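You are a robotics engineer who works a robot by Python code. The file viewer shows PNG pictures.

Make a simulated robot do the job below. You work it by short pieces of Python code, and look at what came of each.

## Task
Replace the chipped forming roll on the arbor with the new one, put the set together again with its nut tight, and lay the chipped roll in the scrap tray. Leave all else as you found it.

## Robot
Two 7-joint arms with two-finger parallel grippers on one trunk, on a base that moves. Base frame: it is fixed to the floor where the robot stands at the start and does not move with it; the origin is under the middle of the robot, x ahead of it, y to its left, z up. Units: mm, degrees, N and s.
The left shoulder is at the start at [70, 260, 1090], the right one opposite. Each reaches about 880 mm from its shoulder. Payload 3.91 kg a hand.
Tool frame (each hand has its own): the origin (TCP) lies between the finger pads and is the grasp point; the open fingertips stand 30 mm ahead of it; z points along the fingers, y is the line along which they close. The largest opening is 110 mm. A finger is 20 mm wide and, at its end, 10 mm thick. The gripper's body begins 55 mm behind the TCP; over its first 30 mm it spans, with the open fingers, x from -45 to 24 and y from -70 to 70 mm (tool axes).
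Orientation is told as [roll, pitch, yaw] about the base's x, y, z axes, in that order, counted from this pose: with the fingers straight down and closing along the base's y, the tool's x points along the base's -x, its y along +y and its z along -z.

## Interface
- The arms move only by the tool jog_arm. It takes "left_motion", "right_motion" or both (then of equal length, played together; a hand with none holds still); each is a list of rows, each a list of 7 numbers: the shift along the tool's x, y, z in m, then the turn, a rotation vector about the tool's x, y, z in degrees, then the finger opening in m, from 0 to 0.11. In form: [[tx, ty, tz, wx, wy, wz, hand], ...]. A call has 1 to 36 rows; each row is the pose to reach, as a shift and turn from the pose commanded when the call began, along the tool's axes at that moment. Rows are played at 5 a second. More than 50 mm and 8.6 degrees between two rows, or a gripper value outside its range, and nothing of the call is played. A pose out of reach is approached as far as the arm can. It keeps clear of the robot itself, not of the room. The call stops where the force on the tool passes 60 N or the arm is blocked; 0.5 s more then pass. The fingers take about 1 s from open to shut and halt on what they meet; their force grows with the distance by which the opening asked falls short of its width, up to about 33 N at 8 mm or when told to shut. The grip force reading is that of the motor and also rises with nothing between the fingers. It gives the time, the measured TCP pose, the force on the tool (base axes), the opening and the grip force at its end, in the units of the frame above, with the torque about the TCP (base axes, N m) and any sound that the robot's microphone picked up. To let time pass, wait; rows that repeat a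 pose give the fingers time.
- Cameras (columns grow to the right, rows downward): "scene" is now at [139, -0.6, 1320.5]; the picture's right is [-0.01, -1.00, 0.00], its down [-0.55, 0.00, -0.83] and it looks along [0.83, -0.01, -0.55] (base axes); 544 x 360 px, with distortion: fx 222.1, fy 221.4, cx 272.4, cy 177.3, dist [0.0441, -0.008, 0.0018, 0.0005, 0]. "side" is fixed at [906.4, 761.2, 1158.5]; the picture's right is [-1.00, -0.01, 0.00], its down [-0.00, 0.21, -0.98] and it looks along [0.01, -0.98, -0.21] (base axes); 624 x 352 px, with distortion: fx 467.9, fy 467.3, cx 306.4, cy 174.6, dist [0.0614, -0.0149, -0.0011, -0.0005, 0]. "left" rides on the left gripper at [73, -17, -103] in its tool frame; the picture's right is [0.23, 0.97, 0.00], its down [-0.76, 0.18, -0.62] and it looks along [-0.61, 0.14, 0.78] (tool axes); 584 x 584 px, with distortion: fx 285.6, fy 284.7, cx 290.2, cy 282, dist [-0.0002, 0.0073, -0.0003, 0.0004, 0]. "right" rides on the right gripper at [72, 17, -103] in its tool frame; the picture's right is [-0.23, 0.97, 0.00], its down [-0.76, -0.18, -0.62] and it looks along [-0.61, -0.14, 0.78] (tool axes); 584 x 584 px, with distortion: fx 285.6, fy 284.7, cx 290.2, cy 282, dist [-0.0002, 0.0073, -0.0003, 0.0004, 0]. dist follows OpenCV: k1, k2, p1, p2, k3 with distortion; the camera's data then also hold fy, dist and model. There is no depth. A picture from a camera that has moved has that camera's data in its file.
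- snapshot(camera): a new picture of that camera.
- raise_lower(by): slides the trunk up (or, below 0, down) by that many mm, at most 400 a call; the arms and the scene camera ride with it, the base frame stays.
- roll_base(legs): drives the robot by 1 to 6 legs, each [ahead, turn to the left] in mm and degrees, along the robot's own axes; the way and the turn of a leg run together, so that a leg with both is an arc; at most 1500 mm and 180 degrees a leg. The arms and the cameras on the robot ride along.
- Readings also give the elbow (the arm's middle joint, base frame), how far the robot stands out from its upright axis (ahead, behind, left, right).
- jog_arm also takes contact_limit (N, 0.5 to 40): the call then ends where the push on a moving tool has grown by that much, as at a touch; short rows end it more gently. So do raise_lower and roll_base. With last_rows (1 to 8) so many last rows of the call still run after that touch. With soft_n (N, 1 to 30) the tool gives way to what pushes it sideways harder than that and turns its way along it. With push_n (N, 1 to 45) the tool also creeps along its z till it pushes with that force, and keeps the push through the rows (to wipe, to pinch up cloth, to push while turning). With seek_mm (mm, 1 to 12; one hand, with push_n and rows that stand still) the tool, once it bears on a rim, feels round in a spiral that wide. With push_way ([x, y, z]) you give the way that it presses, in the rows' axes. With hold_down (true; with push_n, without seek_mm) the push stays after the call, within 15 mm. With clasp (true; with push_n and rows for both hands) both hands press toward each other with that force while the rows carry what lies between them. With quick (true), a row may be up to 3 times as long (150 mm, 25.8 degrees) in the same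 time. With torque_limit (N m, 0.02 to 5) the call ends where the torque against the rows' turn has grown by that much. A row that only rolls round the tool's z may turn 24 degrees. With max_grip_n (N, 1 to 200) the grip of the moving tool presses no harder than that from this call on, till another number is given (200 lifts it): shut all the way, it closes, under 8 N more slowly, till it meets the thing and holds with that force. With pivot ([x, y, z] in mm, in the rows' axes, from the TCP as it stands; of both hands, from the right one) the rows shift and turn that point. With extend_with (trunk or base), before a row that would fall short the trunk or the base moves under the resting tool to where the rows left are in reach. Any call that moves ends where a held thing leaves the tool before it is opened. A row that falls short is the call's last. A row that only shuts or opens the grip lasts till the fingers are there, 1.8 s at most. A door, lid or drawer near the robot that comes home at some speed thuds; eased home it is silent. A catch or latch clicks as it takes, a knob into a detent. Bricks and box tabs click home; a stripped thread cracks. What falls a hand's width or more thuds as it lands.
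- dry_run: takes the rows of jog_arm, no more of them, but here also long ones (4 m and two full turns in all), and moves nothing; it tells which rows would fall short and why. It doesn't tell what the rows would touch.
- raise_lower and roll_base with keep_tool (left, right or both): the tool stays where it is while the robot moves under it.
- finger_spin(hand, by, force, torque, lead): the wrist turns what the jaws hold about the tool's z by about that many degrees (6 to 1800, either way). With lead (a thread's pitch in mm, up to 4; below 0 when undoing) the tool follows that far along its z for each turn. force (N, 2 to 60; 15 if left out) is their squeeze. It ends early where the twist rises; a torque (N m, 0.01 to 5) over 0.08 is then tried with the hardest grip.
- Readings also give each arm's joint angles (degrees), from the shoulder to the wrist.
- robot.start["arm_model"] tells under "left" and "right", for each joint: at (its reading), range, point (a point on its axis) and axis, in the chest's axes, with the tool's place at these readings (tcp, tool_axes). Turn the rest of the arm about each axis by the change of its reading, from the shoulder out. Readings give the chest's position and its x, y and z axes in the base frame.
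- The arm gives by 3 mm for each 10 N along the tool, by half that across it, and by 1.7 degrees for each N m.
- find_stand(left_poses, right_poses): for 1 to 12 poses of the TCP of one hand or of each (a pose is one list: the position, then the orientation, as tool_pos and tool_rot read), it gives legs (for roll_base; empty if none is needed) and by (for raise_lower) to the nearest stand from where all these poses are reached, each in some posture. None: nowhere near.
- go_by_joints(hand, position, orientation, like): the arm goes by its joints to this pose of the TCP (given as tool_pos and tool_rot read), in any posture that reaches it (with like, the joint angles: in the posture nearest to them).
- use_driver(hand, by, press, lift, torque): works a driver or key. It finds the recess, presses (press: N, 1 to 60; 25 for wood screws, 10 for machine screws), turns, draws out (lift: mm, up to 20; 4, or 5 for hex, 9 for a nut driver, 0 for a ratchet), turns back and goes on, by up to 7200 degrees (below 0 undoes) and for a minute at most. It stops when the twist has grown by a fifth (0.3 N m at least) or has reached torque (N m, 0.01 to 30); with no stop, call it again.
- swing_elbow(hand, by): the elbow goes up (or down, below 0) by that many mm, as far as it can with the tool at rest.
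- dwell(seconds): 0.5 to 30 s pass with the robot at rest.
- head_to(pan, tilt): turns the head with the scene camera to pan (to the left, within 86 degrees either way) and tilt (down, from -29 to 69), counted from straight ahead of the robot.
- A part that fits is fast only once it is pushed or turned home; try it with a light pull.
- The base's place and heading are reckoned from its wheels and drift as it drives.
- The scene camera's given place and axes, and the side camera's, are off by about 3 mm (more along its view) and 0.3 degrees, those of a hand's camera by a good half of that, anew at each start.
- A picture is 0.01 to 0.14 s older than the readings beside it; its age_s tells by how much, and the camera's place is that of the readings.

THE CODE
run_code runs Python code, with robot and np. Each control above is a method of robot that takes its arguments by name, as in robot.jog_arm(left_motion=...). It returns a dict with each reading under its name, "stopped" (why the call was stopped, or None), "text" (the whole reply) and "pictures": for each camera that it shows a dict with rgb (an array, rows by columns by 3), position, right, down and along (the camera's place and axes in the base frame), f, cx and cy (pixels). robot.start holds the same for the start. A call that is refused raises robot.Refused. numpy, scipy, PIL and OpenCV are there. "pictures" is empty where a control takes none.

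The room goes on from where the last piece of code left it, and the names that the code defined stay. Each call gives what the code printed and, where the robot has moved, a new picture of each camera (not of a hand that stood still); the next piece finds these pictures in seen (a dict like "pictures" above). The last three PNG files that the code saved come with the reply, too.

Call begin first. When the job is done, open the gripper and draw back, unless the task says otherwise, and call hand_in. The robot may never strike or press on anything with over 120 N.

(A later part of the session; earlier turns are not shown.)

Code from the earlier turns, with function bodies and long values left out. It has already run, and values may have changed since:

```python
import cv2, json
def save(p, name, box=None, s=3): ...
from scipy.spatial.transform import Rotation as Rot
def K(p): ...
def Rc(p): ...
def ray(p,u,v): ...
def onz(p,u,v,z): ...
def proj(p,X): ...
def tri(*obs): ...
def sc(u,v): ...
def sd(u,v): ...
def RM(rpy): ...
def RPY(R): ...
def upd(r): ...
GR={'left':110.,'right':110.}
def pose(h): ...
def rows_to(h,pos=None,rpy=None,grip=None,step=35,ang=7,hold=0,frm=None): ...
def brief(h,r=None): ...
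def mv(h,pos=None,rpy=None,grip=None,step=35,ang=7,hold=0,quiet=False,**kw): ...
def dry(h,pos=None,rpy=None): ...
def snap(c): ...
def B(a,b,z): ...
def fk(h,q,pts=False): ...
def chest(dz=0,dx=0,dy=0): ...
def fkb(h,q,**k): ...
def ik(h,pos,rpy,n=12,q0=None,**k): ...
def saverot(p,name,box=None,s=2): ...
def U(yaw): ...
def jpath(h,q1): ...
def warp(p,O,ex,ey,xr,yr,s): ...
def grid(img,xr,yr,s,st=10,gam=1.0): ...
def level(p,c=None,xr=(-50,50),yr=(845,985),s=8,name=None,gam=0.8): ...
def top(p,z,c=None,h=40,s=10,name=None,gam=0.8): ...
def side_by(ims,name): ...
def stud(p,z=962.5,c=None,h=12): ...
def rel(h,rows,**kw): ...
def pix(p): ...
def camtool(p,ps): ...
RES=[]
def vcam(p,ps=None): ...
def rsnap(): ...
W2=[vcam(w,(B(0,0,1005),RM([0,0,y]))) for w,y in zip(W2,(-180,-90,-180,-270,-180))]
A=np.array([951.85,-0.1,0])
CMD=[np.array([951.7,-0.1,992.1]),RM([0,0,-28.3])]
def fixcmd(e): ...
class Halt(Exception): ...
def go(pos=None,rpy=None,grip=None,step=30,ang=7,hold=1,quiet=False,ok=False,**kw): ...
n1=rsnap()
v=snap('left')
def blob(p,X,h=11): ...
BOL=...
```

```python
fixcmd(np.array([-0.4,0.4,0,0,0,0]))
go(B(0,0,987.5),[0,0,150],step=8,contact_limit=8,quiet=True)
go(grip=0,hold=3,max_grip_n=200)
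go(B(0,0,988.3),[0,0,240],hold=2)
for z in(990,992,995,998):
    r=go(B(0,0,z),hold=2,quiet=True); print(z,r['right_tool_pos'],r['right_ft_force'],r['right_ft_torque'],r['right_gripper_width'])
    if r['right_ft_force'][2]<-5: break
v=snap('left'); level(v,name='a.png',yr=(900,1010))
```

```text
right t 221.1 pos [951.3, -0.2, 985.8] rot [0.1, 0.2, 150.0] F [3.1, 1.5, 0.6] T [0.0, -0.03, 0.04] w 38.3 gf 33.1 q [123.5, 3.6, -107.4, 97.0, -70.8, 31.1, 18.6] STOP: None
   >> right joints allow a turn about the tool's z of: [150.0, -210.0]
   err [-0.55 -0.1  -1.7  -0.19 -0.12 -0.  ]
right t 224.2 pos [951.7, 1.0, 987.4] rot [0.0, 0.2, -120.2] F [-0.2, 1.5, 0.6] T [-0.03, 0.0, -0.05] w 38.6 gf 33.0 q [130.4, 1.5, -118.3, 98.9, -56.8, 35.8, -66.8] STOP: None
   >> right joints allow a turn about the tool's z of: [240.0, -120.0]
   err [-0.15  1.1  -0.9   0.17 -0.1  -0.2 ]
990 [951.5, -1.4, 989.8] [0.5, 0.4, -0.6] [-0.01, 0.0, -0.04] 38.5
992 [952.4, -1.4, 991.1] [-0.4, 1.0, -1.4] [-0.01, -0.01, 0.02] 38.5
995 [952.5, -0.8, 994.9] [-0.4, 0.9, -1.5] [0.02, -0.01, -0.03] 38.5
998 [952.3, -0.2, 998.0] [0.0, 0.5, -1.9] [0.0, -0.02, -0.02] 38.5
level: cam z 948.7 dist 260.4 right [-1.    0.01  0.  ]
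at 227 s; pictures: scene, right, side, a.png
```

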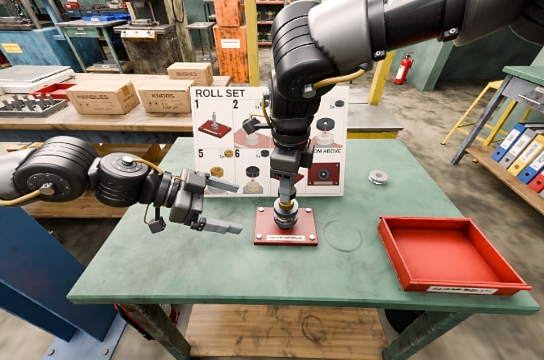

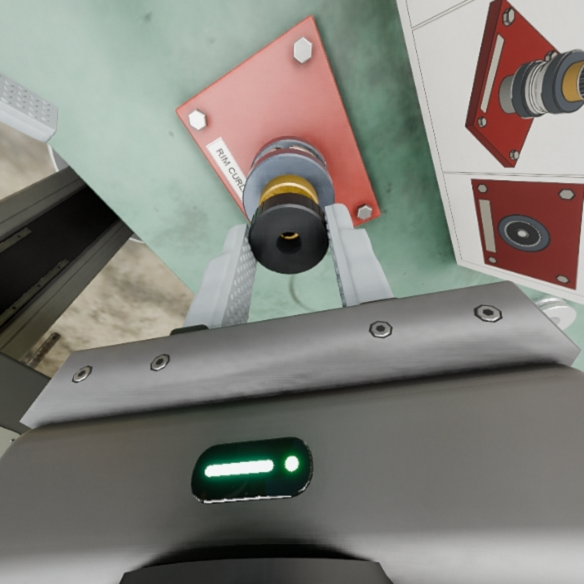

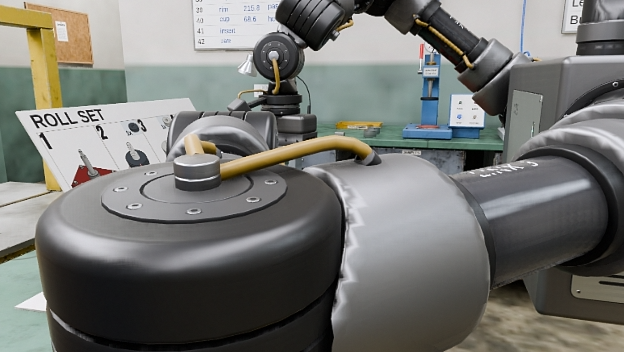

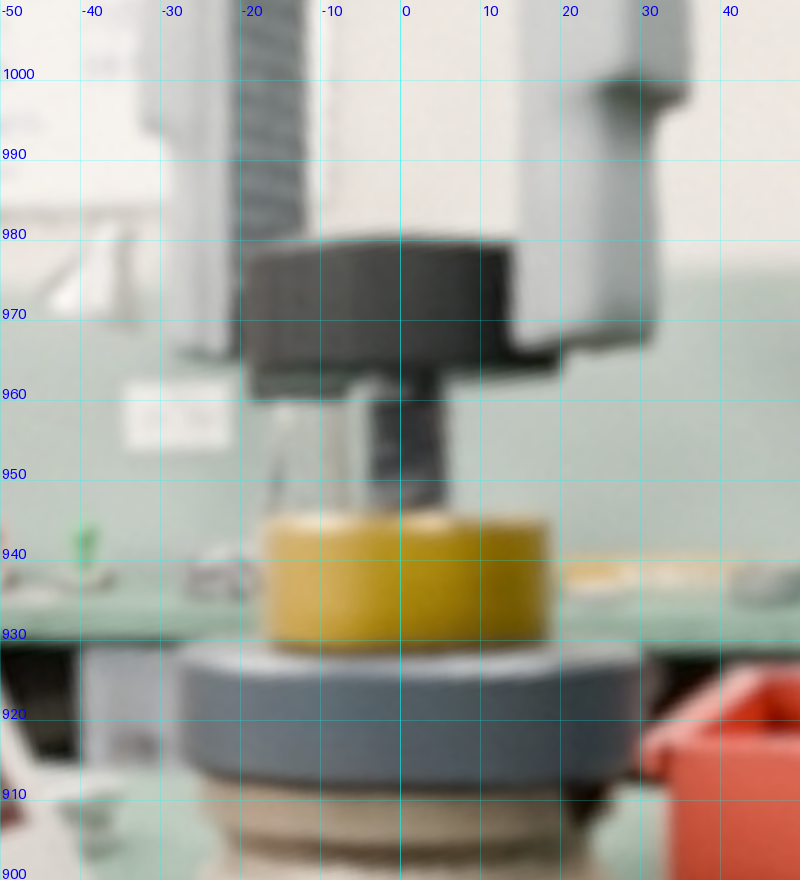

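```python
go(B(0,0,1020),step=8,quiet=True)
go(rpy=[0,0,180],quiet=True)
nut_ref=rsnap()
PN=(20,-150)
go(B(*PN,1020),[0,0,165],quiet=True)
go(B(*PN,897),hold=2)
r=go(B(*PN,876),step=2,contact_limit=4,ok=True)
v=snap('left'); save(v,'a.png',(150,100,350,250),5)
```

```text
right t 234.2 pos [931.7, -151.7, 895.1] rot [-0.2, 0.0, 165.1] F [-0.2, -0.2, -2.1] T [-0.01, -0.01, -0.02] w 38.5 gf 32.9 q [117.9, 22.2, -120.4, 108.4, -63.8, 18.6, -6.3] STOP: None
   >> right joints allow a turn about the tool's z of: [180.0, -170.0]
   err [-0.65 -1.53 -1.9   0.19 -0.05  0.1 ]
right t 236.6 pos [932.1, -151.8, 883.1] rot [-0.2, 0.0, 165.1] F [-0.5, -0.2, -1.1] T [0.0, 0.01, 0.03] w 38.5 gf 32.7 q [116.4, 22.1, -120.7, 108.3, -63.4, 17.0, -6.4] STOP: stopped in row 10 (right hand): the force on the tool changed by as much as was asked; the commanded pose now lies on the row's line, as far along as the tool got
   >> right joints allow a turn about the tool's z of: [180.0, -170.0]
   >> stopped in row 10 (right hand): the force on the tool changed by as much as was asked; the commanded pose now lies on the row's line, as far along as the tool got
   err [-0.25 -1.63  7.1   0.19 -0.05  0.1 ]
at 237 s; pictures: scene, right, side, a.png
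```

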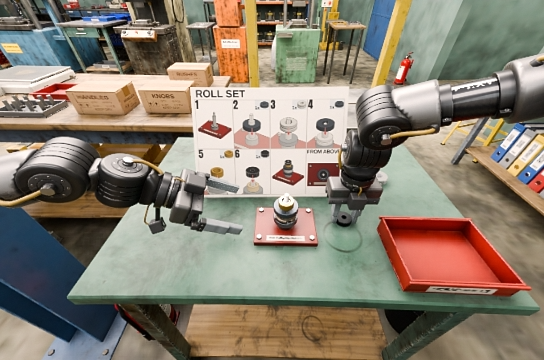

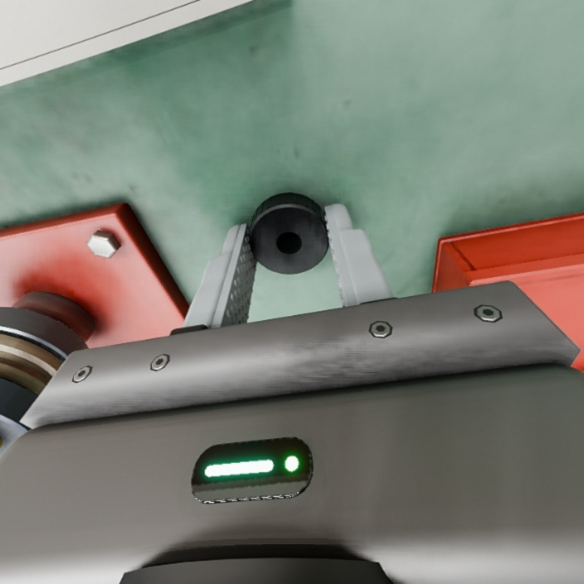

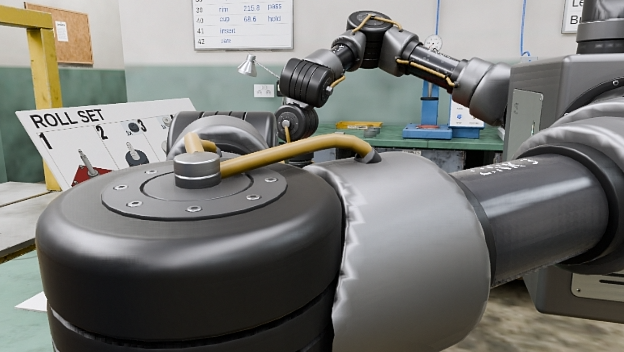

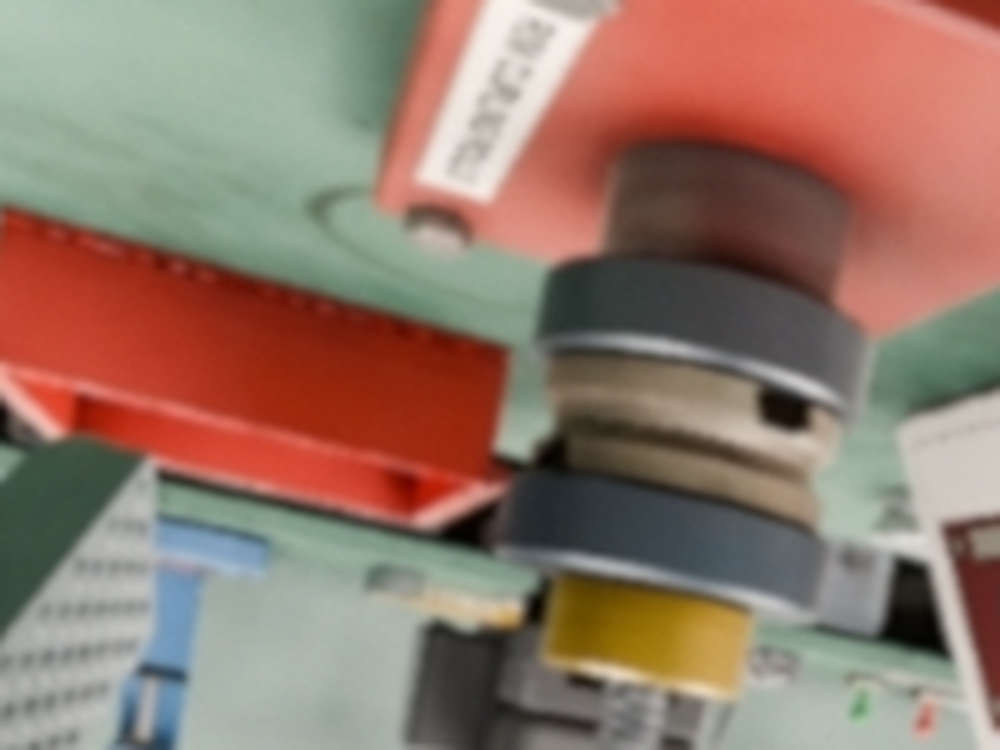

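```python
ZN=CMD[0][2]
go(grip=60,hold=3,quiet=True)
go(B(*PN,925),quiet=True); pn=rsnap()
go(B(*PN,1020),quiet=True)
go(B(0,0,1020),[0,0,180],quiet=True)
go(B(0,0,1005),hold=2,quiet=True); p=rsnap()
def boltoff(p):
    bs=[blob(p,X) for X in BOL]; o=[b[0] for b in bs if b]; print('bolts',np.round(o,1).tolist()); return np.mean(o,0)
boltoff(p); print(np.array(RES))
side_by([top(pn,862,c=B(*PN,0),h=30),top(p,963,h=30)],'a.png')
```

```text
bolts [[0.0, 1.0], [0.6, 1.1], [-0.2, 1.0]]
[[-0.05 -1.63 -0.1   0.22  0.05  0.1 ]
 [-1.75 -2.03 -1.2   0.22  0.04 -0.  ]
 [ 0.85 -1.33  0.2   0.22  0.05  0.1 ]
 [-1.35  0.   -1.   -0.3  -0.3  -0.2 ]
 [-2.05  1.   -0.2  -0.3  -0.3  -0.2 ]]
at 243 s; pictures: scene, right, side, a.png
```

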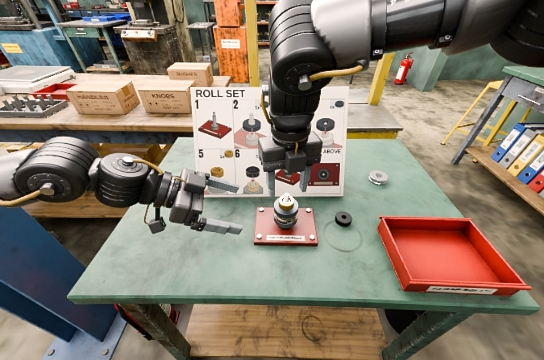

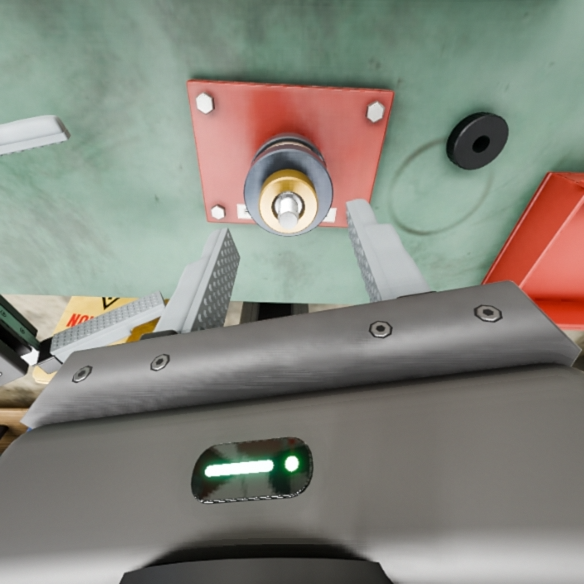

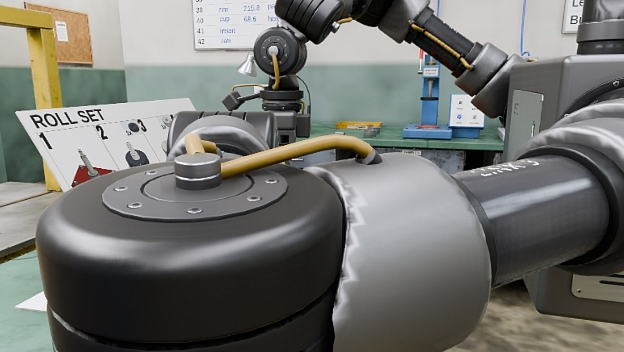

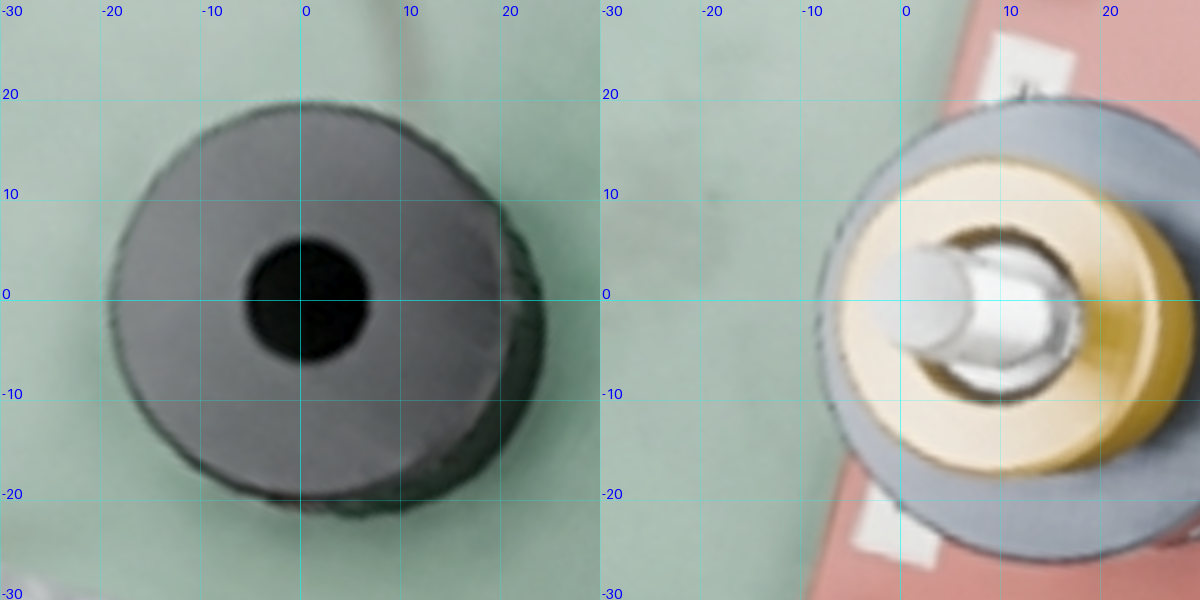

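```python
def circ(p,z,r,c=None,srch=4,arc=(0,360),s=10,tool=False):
    # centre of a circle of radius r in plane z (edge fit); returns offset from c, score
    c=np.array(A if c is None else c,float).copy();c[2]=z;h=r+srch+2
    im=cv2.GaussianBlur(warp(p,c,np.array([1.,0,0]),np.array([0,1.,0]),(-h,h),(-h,h),s).astype('f4'),(0,0),2)
    gx=cv2.Sobel(im,cv2.CV_32F,1,0);gy=-cv2.Sobel(im,cv2.CV_32F,0,1)
    th=np.radians(np.linspace(arc[0],arc[1],90,endpoint=False));cs,sn=np.cos(th),np.sin(th);best=(-1,)
    o=np.arange(-srch,srch+.01,.1);OX,OY=np.meshgrid(o,o)
    for rr in np.atleast_1d(r+np.array([-.4,-.2,0,.2,.4])):
        u=np.rint((OX[...,None]+rr*cs+h)*s).astype(int);v=np.rint((h-OY[...,None]-rr*sn)*s).astype(int)
        g=np.sqrt(np.abs(gx[v,u]*cs[:,None]+gy[v,u]*sn[:,None]).sum(-1)).mean(-1)
        k=np.unravel_index(g.argmax(),g.shape)
        if g[k]>best[0]: best=(float(g[k]),np.array([OX[k],OY[k]]),float(rr))
    return best[1],round(best[2],1),round(best[0],1)
print([circ(w,963,5.2) for w in W2]); print(circ(p,963,5.2))
fixcmd(np.array([-1.6,0,0,-0.2,-0.3,-0.1]))
go(B(0,0,1005),[0,0,180],hold=2,quiet=True); p=rsnap(); boltoff(p); print(circ(p,963,5.2))
go(B(0,0,964.5),step=10,contact_limit=8)
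p=rsnap(); print(circ(p,963,5.2))
v=snap('left'); side_by([level(v,yr=(900,1000)),top(p,963,h=40,s=10)],'a.png')
```

```text
[(array([0.6, 0.2]), 5.0, 16.8), (array([-0.5,  0.6]), 5.0, 15.4), (array([0.6, 0.3]), 5.0, 16.1), (array([ 0.2, -0.7]), 5.0, 16.8), (array([1. , 0.3]), 5.0, 17.0)]
(array([2.2, 0.6]), 5.2, 6.9)
bolts [[-1.6, 0.4], [-2.3, 0.4], [-1.4, 0.8]]
(array([ 4., -4.]), 5.0, 7.9)
right t 245.6 pos [951.6, -1.3, 965.0] rot [-0.3, 0.0, -179.7] F [-0.2, 0.1, -0.2] T [-0.01, -0.04, 0.0] w 59.6 gf 0.0 q [123.2, 3.2, -111.6, 98.4, -65.4, 30.2, -9.7] STOP: None
   >> right joints allow a turn about the tool's z of: [180.0, -180.0]
   err [-0.25 -1.2   0.5   0.3   0.    0.3 ]
(array([-0.5,  0.9]), 5.6, 8.3)
level: cam z 950.8 dist 259.0 right [-1.    0.02  0.  ]
at 246 s; pictures: scene, right, side, a.png
```

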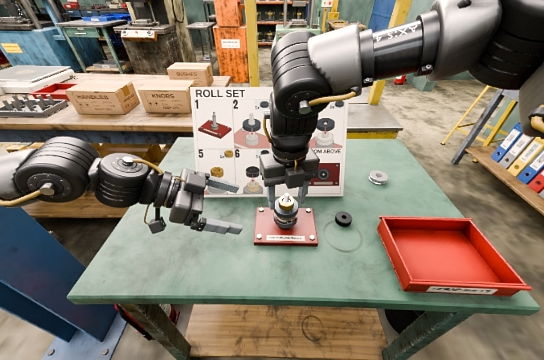

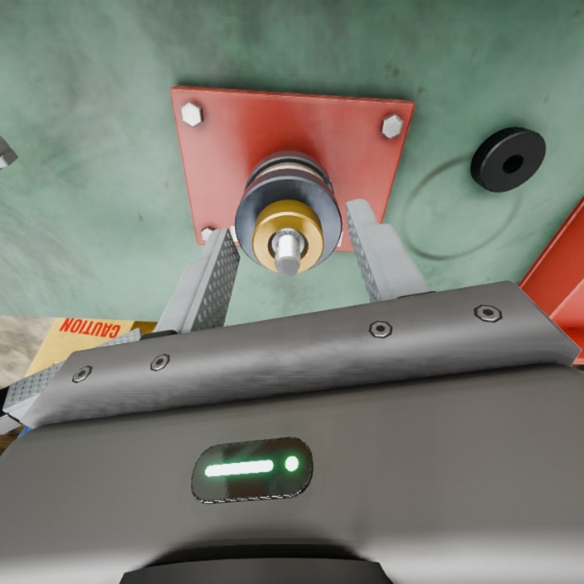

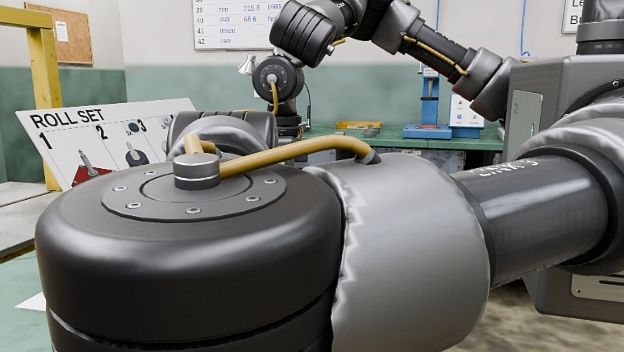

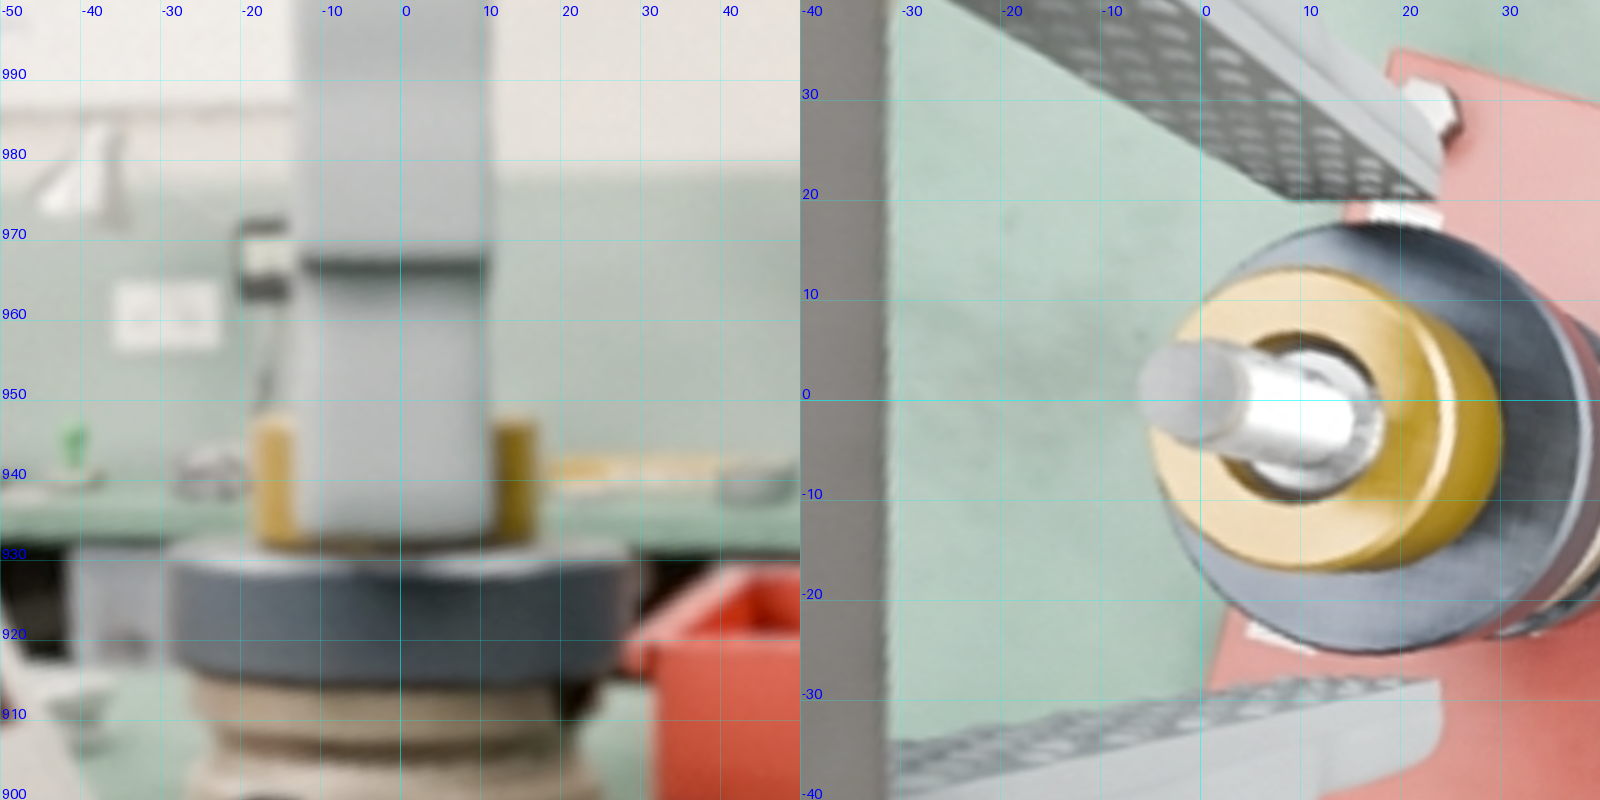

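```python
LC={k:v[k] for k in('position','right','down','along')}
LC['position']=np.array(LC['position']); 
def lsnap():
    q=dict(snap('left')); q.update(LC); return q
go(grip=0,hold=3)
go(B(0,0,972),step=3,contact_limit=10)
go(B(0,0,1005),step=6,contact_limit=10)
sl_ref=rsnap(); v=lsnap(); side_by([level(v,yr=(900,1000)),top(sl_ref,984,h=40,s=10)],'a.png')
```

```text
right t 247.0 pos [951.9, 0.1, 965.2] rot [-0.3, 0.0, -179.8] F [-0.1, 2.1, 0.9] T [0.02, 0.0, 0.01] w 34.0 gf 33.0 q [123.1, 3.2, -111.5, 98.3, -65.4, 30.1, -9.6] STOP: None
   >> right joints allow a turn about the tool's z of: [180.0, -180.0]
   err [0.05 0.2  0.7  0.3  0.   0.2 ]
right t 248.0 pos [953.1, -0.6, 971.1] rot [-0.3, -0.1, -179.9] F [0.1, 2.9, -1.9] T [0.05, -0.02, -0.02] w 34.0 gf 32.8 q [123.7, 3.3, -111.2, 98.0, -65.7, 31.0, -9.9] STOP: None
   >> right joints allow a turn about the tool's z of: [180.0, -180.0]
   err [ 1.25 -0.5  -0.9   0.3   0.1   0.1 ]
right t 249.7 pos [952.4, -1.3, 1004.3] rot [-0.4, -0.1, -180.0] F [0.2, -0.1, -1.4] T [-0.02, 0.01, 0.02] w 34.0 gf 32.8 q [127.1, 3.2, -110.2, 95.9, -67.8, 35.2, -11.9] STOP: None
   >> right joints allow a turn about the tool's z of: [180.0, -180.0]
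   err [ 0.55 -1.2  -0.7   0.4   0.1  -0.  ]
level: cam z 950.8 dist 259.0 right [-1.    0.02  0.  ]
at 250 s; pictures: scene, right, side, a.png
```

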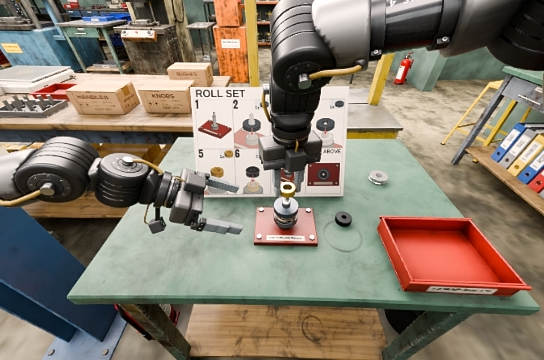

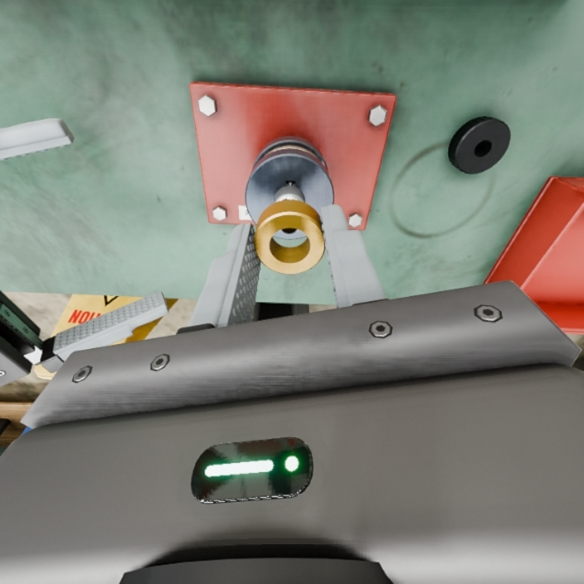

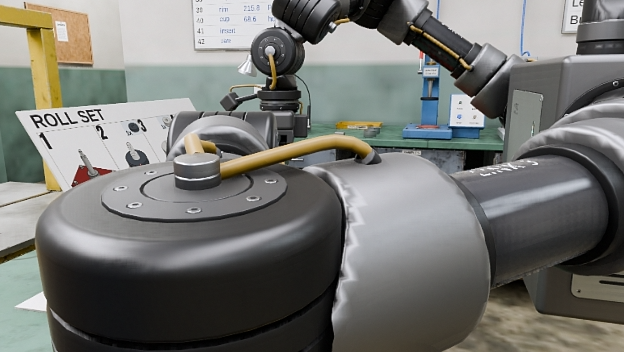

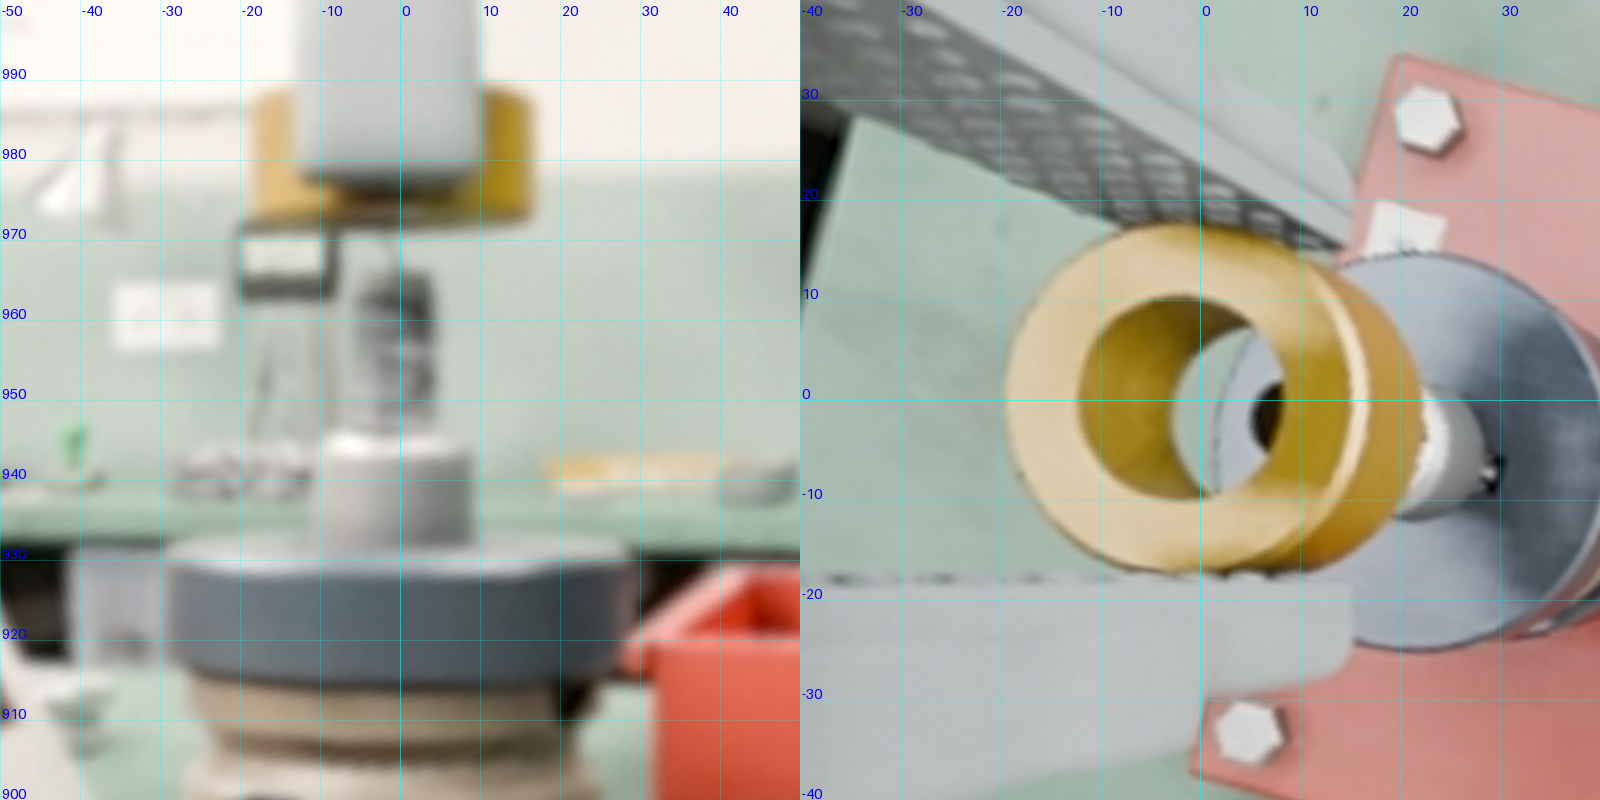

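```python
go(B(0,0,1015),quiet=True)
PS=(-38,-150)
go(B(*PS,1015),[0,0,165],quiet=True)
go(B(*PS,895),hold=2,quiet=True)
r=go(B(*PS,876),step=2,contact_limit=4,ok=True)
ZS=CMD[0][2]
assert r['stopped'] and 'force' in r['stopped']
go(grip=56,hold=3,quiet=True)
go(B(*PS,925),quiet=True); ps=rsnap()
go(B(*PS,1015),quiet=True)
go(B(25,0,1000),[0,0,165],grip=80,hold=3,quiet=True); p=rsnap()
go(B(50,0,975),hold=2,quiet=True); p2=rsnap()
side_by([top(ps,864,c=B(*PS,0),h=24),top(p,930,h=26),top(p2,930,h=26)],'a.png'); print(np.array(RES))
save(p2,'b.png',(200,180,380,330),7)
```

```text
right t 255.9 pos [878.2, -136.0, 881.4] rot [-0.2, -0.1, 165.1] F [-0.4, -0.5, 0.2] T [-0.04, 0.02, 0.02] w 34.0 gf 32.8 q [116.0, 25.1, -116.3, 121.6, -65.2, 12.5, 3.9] STOP: stopped in row 8 (right hand): the force on the tool changed by as much as was asked; the commanded pose now lies on the row's line, as far along as the tool got
   >> right joints allow a turn about the tool's z of: [170.0, -170.0]
   >> stopped in row 8 (right hand): the force on the tool changed by as much as was asked; the commanded pose now lies on the row's line, as far along as the tool got
   err [ 1.88 -0.85  5.4   0.22  0.05  0.1 ]
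[[ 2.08 -0.85 -0.2   0.22  0.05  0.1 ]
 [ 0.48 -1.55  2.2   0.22  0.05  0.1 ]
 [ 2.28 -1.15  1.1   0.22  0.04 -0.  ]
 [ 1.6  -1.33  0.7   0.22  0.05  0.1 ]
 [ 2.15 -0.56 -0.3   0.24  0.14 -0.  ]]
at 263 s; pictures: scene, right, side, a.png, b.png
```

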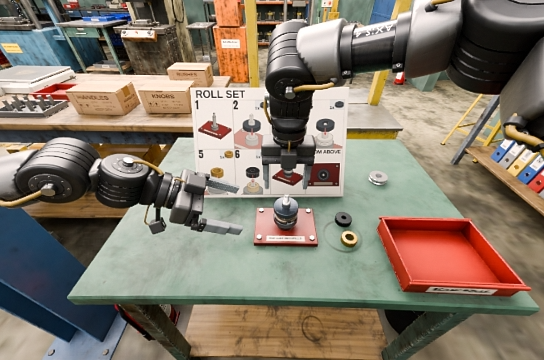

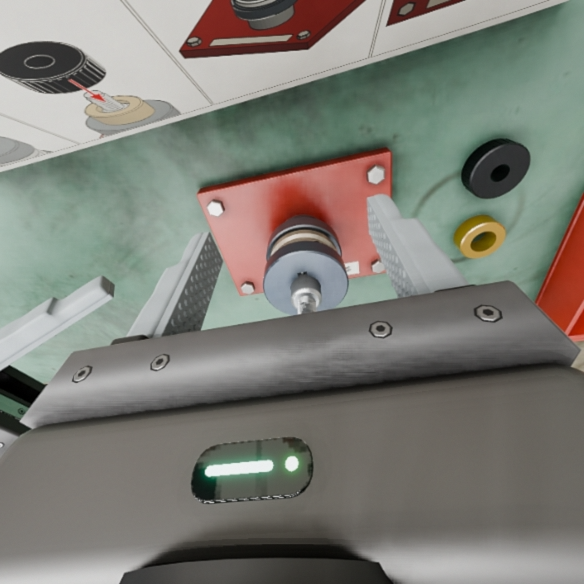

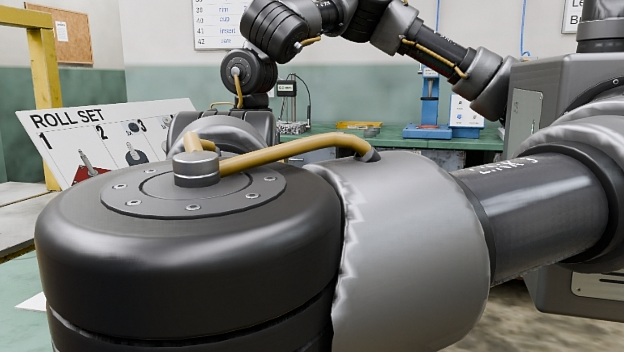

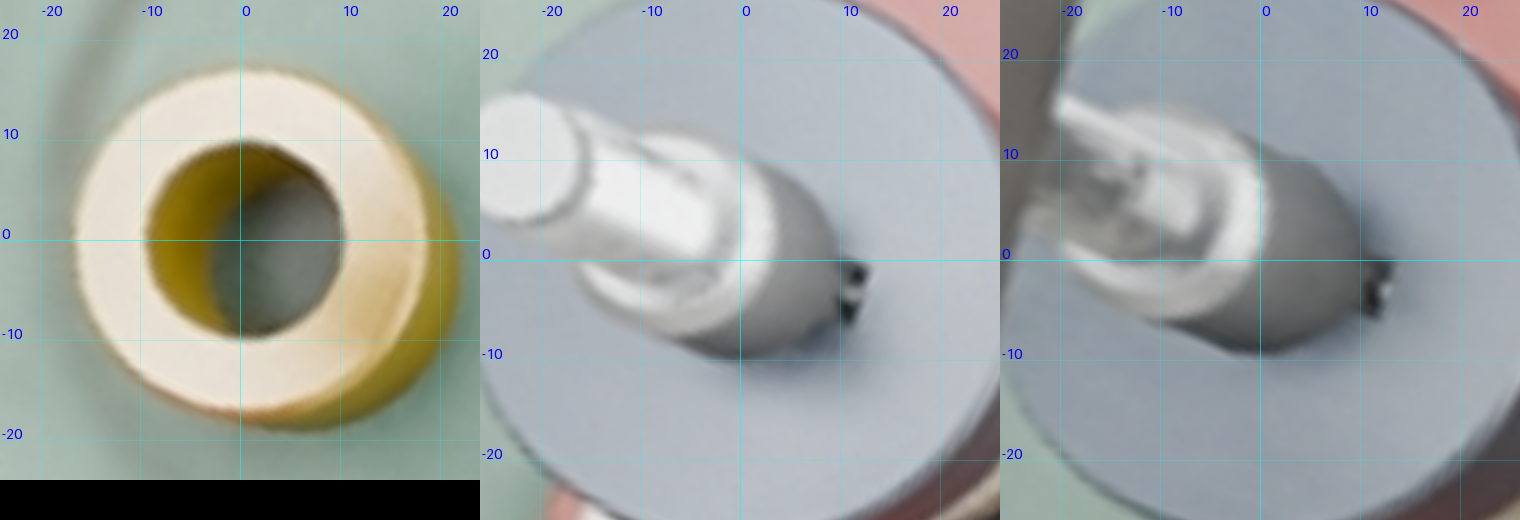

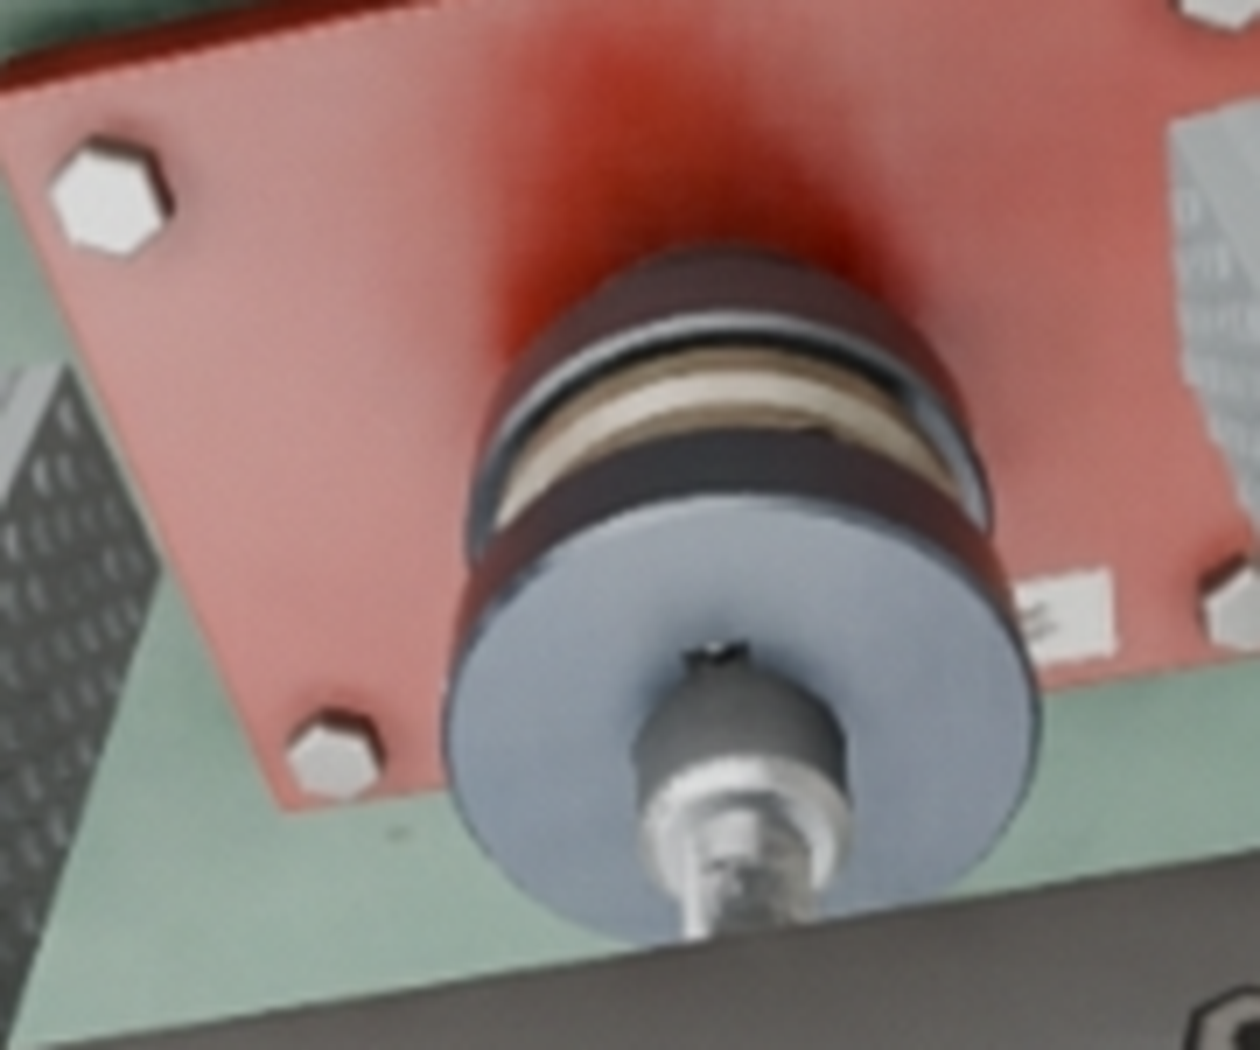

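```python
fixcmd(np.array([1.5,-1.0,0.3,0.2,0.05,0.05]))
go(B(50,0,1005),quiet=True)
go(B(0,0,1005),[0,0,165],hold=2,quiet=True); p=rsnap(); boltoff(p); print(circ(p,963,5.2),circ(p,929.5,28.3,arc=(70,290)))
go(B(0,0,949.5),step=10,contact_limit=8)
p=rsnap(); print(circ(p,963,5.2),circ(p,929.5,28.3,arc=(70,290)))
v=lsnap(); side_by([level(v,yr=(880,980)),top(p,929.5,h=40,s=10)],'a.png');print(np.array(RES))
```

```text
bolts [[0.9, -0.4], [0.9, 0.3], [1.5, -0.4], [2.9, 1.2]]
(array([ 1.8, -0.8]), 5.0, 9.6) (array([ 2.8, -0.9]), 27.9, 10.5)
right t 267.7 pos [950.7, 0.1, 949.9] rot [0.3, -0.1, 164.9] F [0.3, 0.2, -0.3] T [0.02, 0.03, -0.02] w 80.3 gf 0.0 q [120.9, 2.9, -111.0, 98.9, -66.4, 27.8, 6.0] STOP: None
   >> right joints allow a turn about the tool's z of: [170.0, -190.0]
   err [-1.15  0.2   0.4  -0.26  0.17 -0.1 ]
(array([ 1.6, -0.7]), 5.4, 7.8) (array([ 1.6, -0.4]), 28.7, 9.3)
level: cam z 950.8 dist 259.0 right [-1.    0.02  0.  ]
[[-0.25  2.34  0.6   0.04  0.09 -0.05]
 [-1.55  1.2   1.4  -0.26  0.17 -0.1 ]
 [-1.15  0.2   0.4  -0.26  0.17 -0.1 ]]
at 268 s; pictures: scene, right, side, a.png
```

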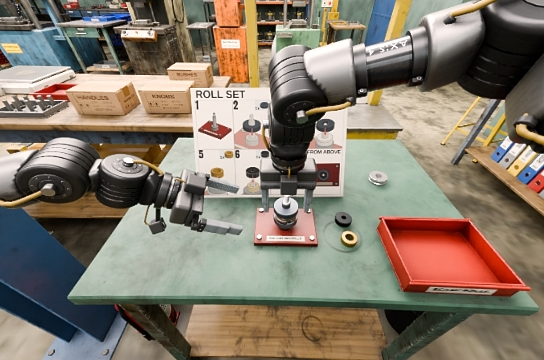

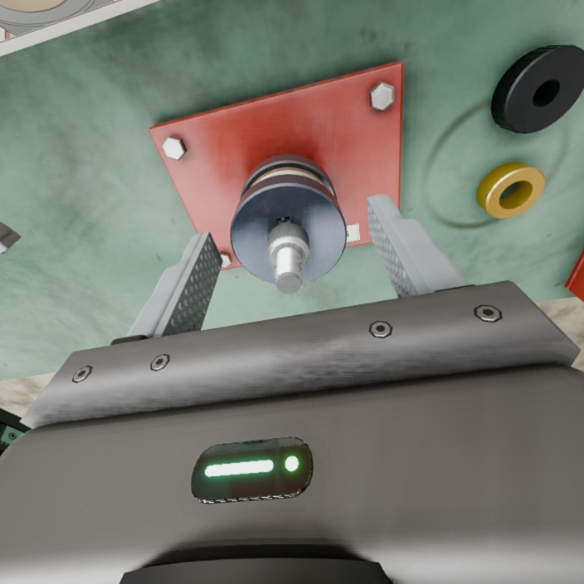

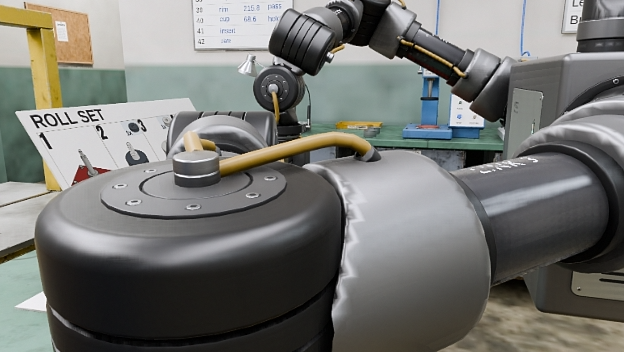

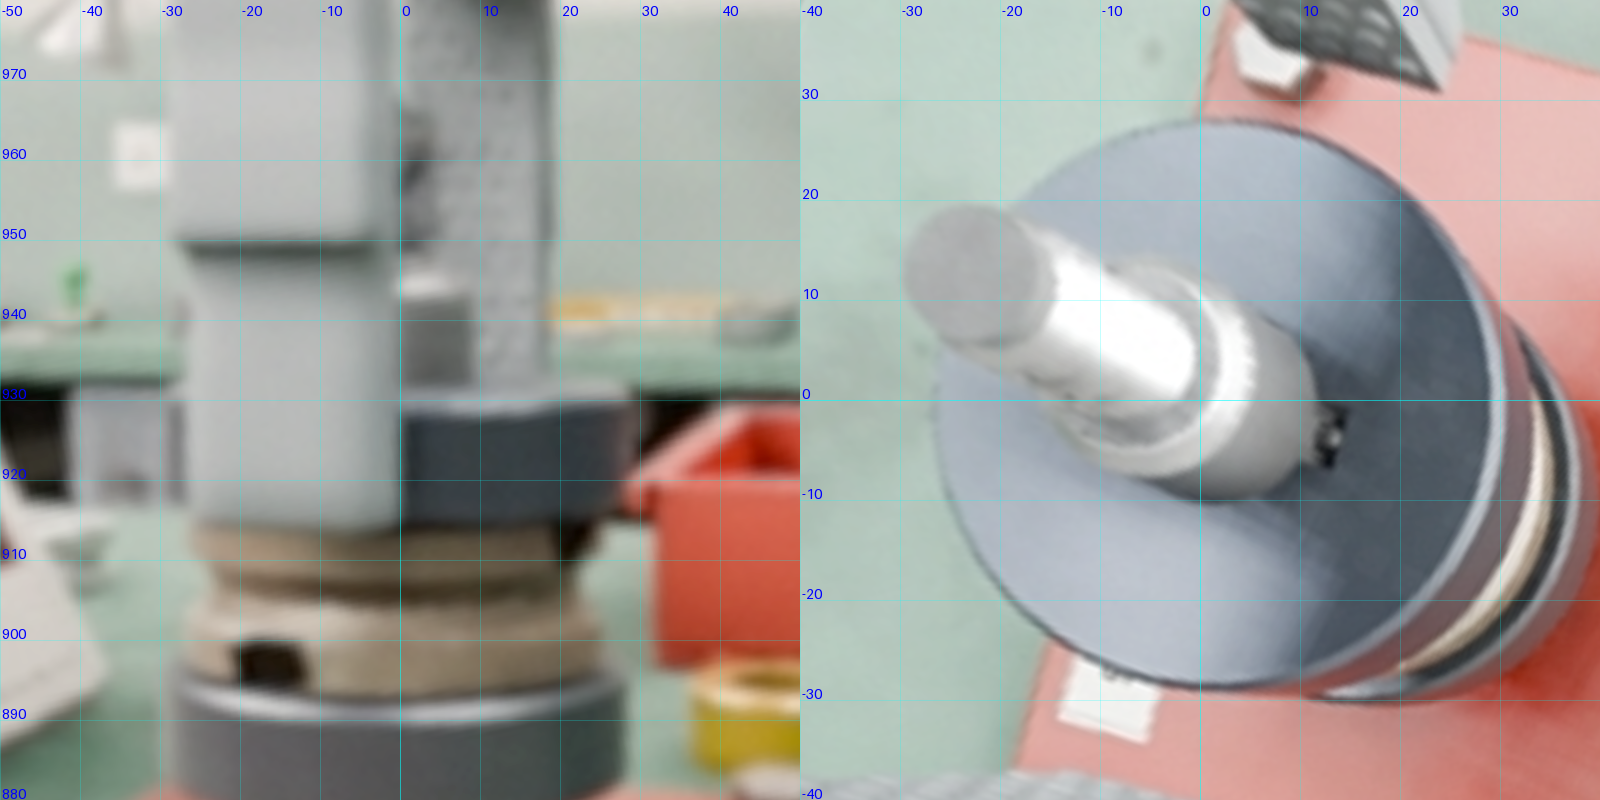

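```python
fixcmd(np.array([-1.2,0.5,0,0,0,0]))
go(B(0,0,949.5),hold=2,quiet=True); p=rsnap(); print(circ(p,963,5.2),circ(p,929.5,28.3,arc=(70,290)))
go(grip=0,hold=3)
d_seat=rsnap()
go(B(0,0,956),step=2,contact_limit=12)
go(B(0,0,980),step=5,contact_limit=12)
go(B(0,0,1005),step=6,contact_limit=12)
d_ref=rsnap(); v=lsnap(); side_by([level(v,yr=(890,990)),top(d_ref,985,h=40,s=10)],'a.png')
```

```text
(array([ 0.4, -0.4]), 5.4, 7.0) (array([ 0.4, -0.3]), 28.7, 8.8)
right t 269.8 pos [953.2, 1.6, 950.1] rot [0.3, -0.1, 164.9] F [-0.2, -0.4, 1.2] T [0.03, -0.01, 0.0] w 56.0 gf 33.1 q [120.9, 2.7, -111.2, 98.5, -66.4, 27.8, 5.8] STOP: None
   >> right joints allow a turn about the tool's z of: [170.0, -190.0]
   err [ 1.35  1.7   0.6  -0.26  0.17 -0.1 ]
right t 271.2 pos [951.6, -1.1, 956.2] rot [0.3, -0.2, 164.9] F [0.3, 0.2, -2.2] T [0.03, 0.02, 0.03] w 56.0 gf 33.0 q [121.5, 2.9, -110.9, 98.3, -66.7, 28.6, 5.4] STOP: None
   >> right joints allow a turn about the tool's z of: [170.0, -190.0]
   err [-0.25 -1.    0.2  -0.24  0.27 -0.1 ]
right t 272.7 pos [952.6, -0.7, 979.6] rot [0.3, -0.1, 164.9] F [0.3, -0.4, -3.0] T [0.03, -0.01, 0.02] w 56.0 gf 32.8 q [123.9, 2.9, -109.9, 97.0, -68.2, 31.6, 4.2] STOP: None
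   >> right joints allow a turn about the tool's z of: [170.0, -190.0]
   err [ 0.75 -0.6  -0.4  -0.26  0.17 -0.1 ]
right t 274.2 pos [953.6, -0.7, 1004.8] rot [0.3, -0.2, 164.9] F [-0.1, -0.3, -2.7] T [0.01, -0.02, 0.0] w 56.0 gf 32.3 q [126.8, 2.9, -109.9, 95.9, -68.6, 34.9, 3.1] STOP: None
   >> right joints allow a turn about the tool's z of: [170.0, -190.0]
   err [ 1.75 -0.6  -0.2  -0.24  0.27 -0.1 ]
level: cam z 950.8 dist 259.0 right [-1.    0.02  0.  ]
at 274 s; pictures: scene, right, side, a.png
```

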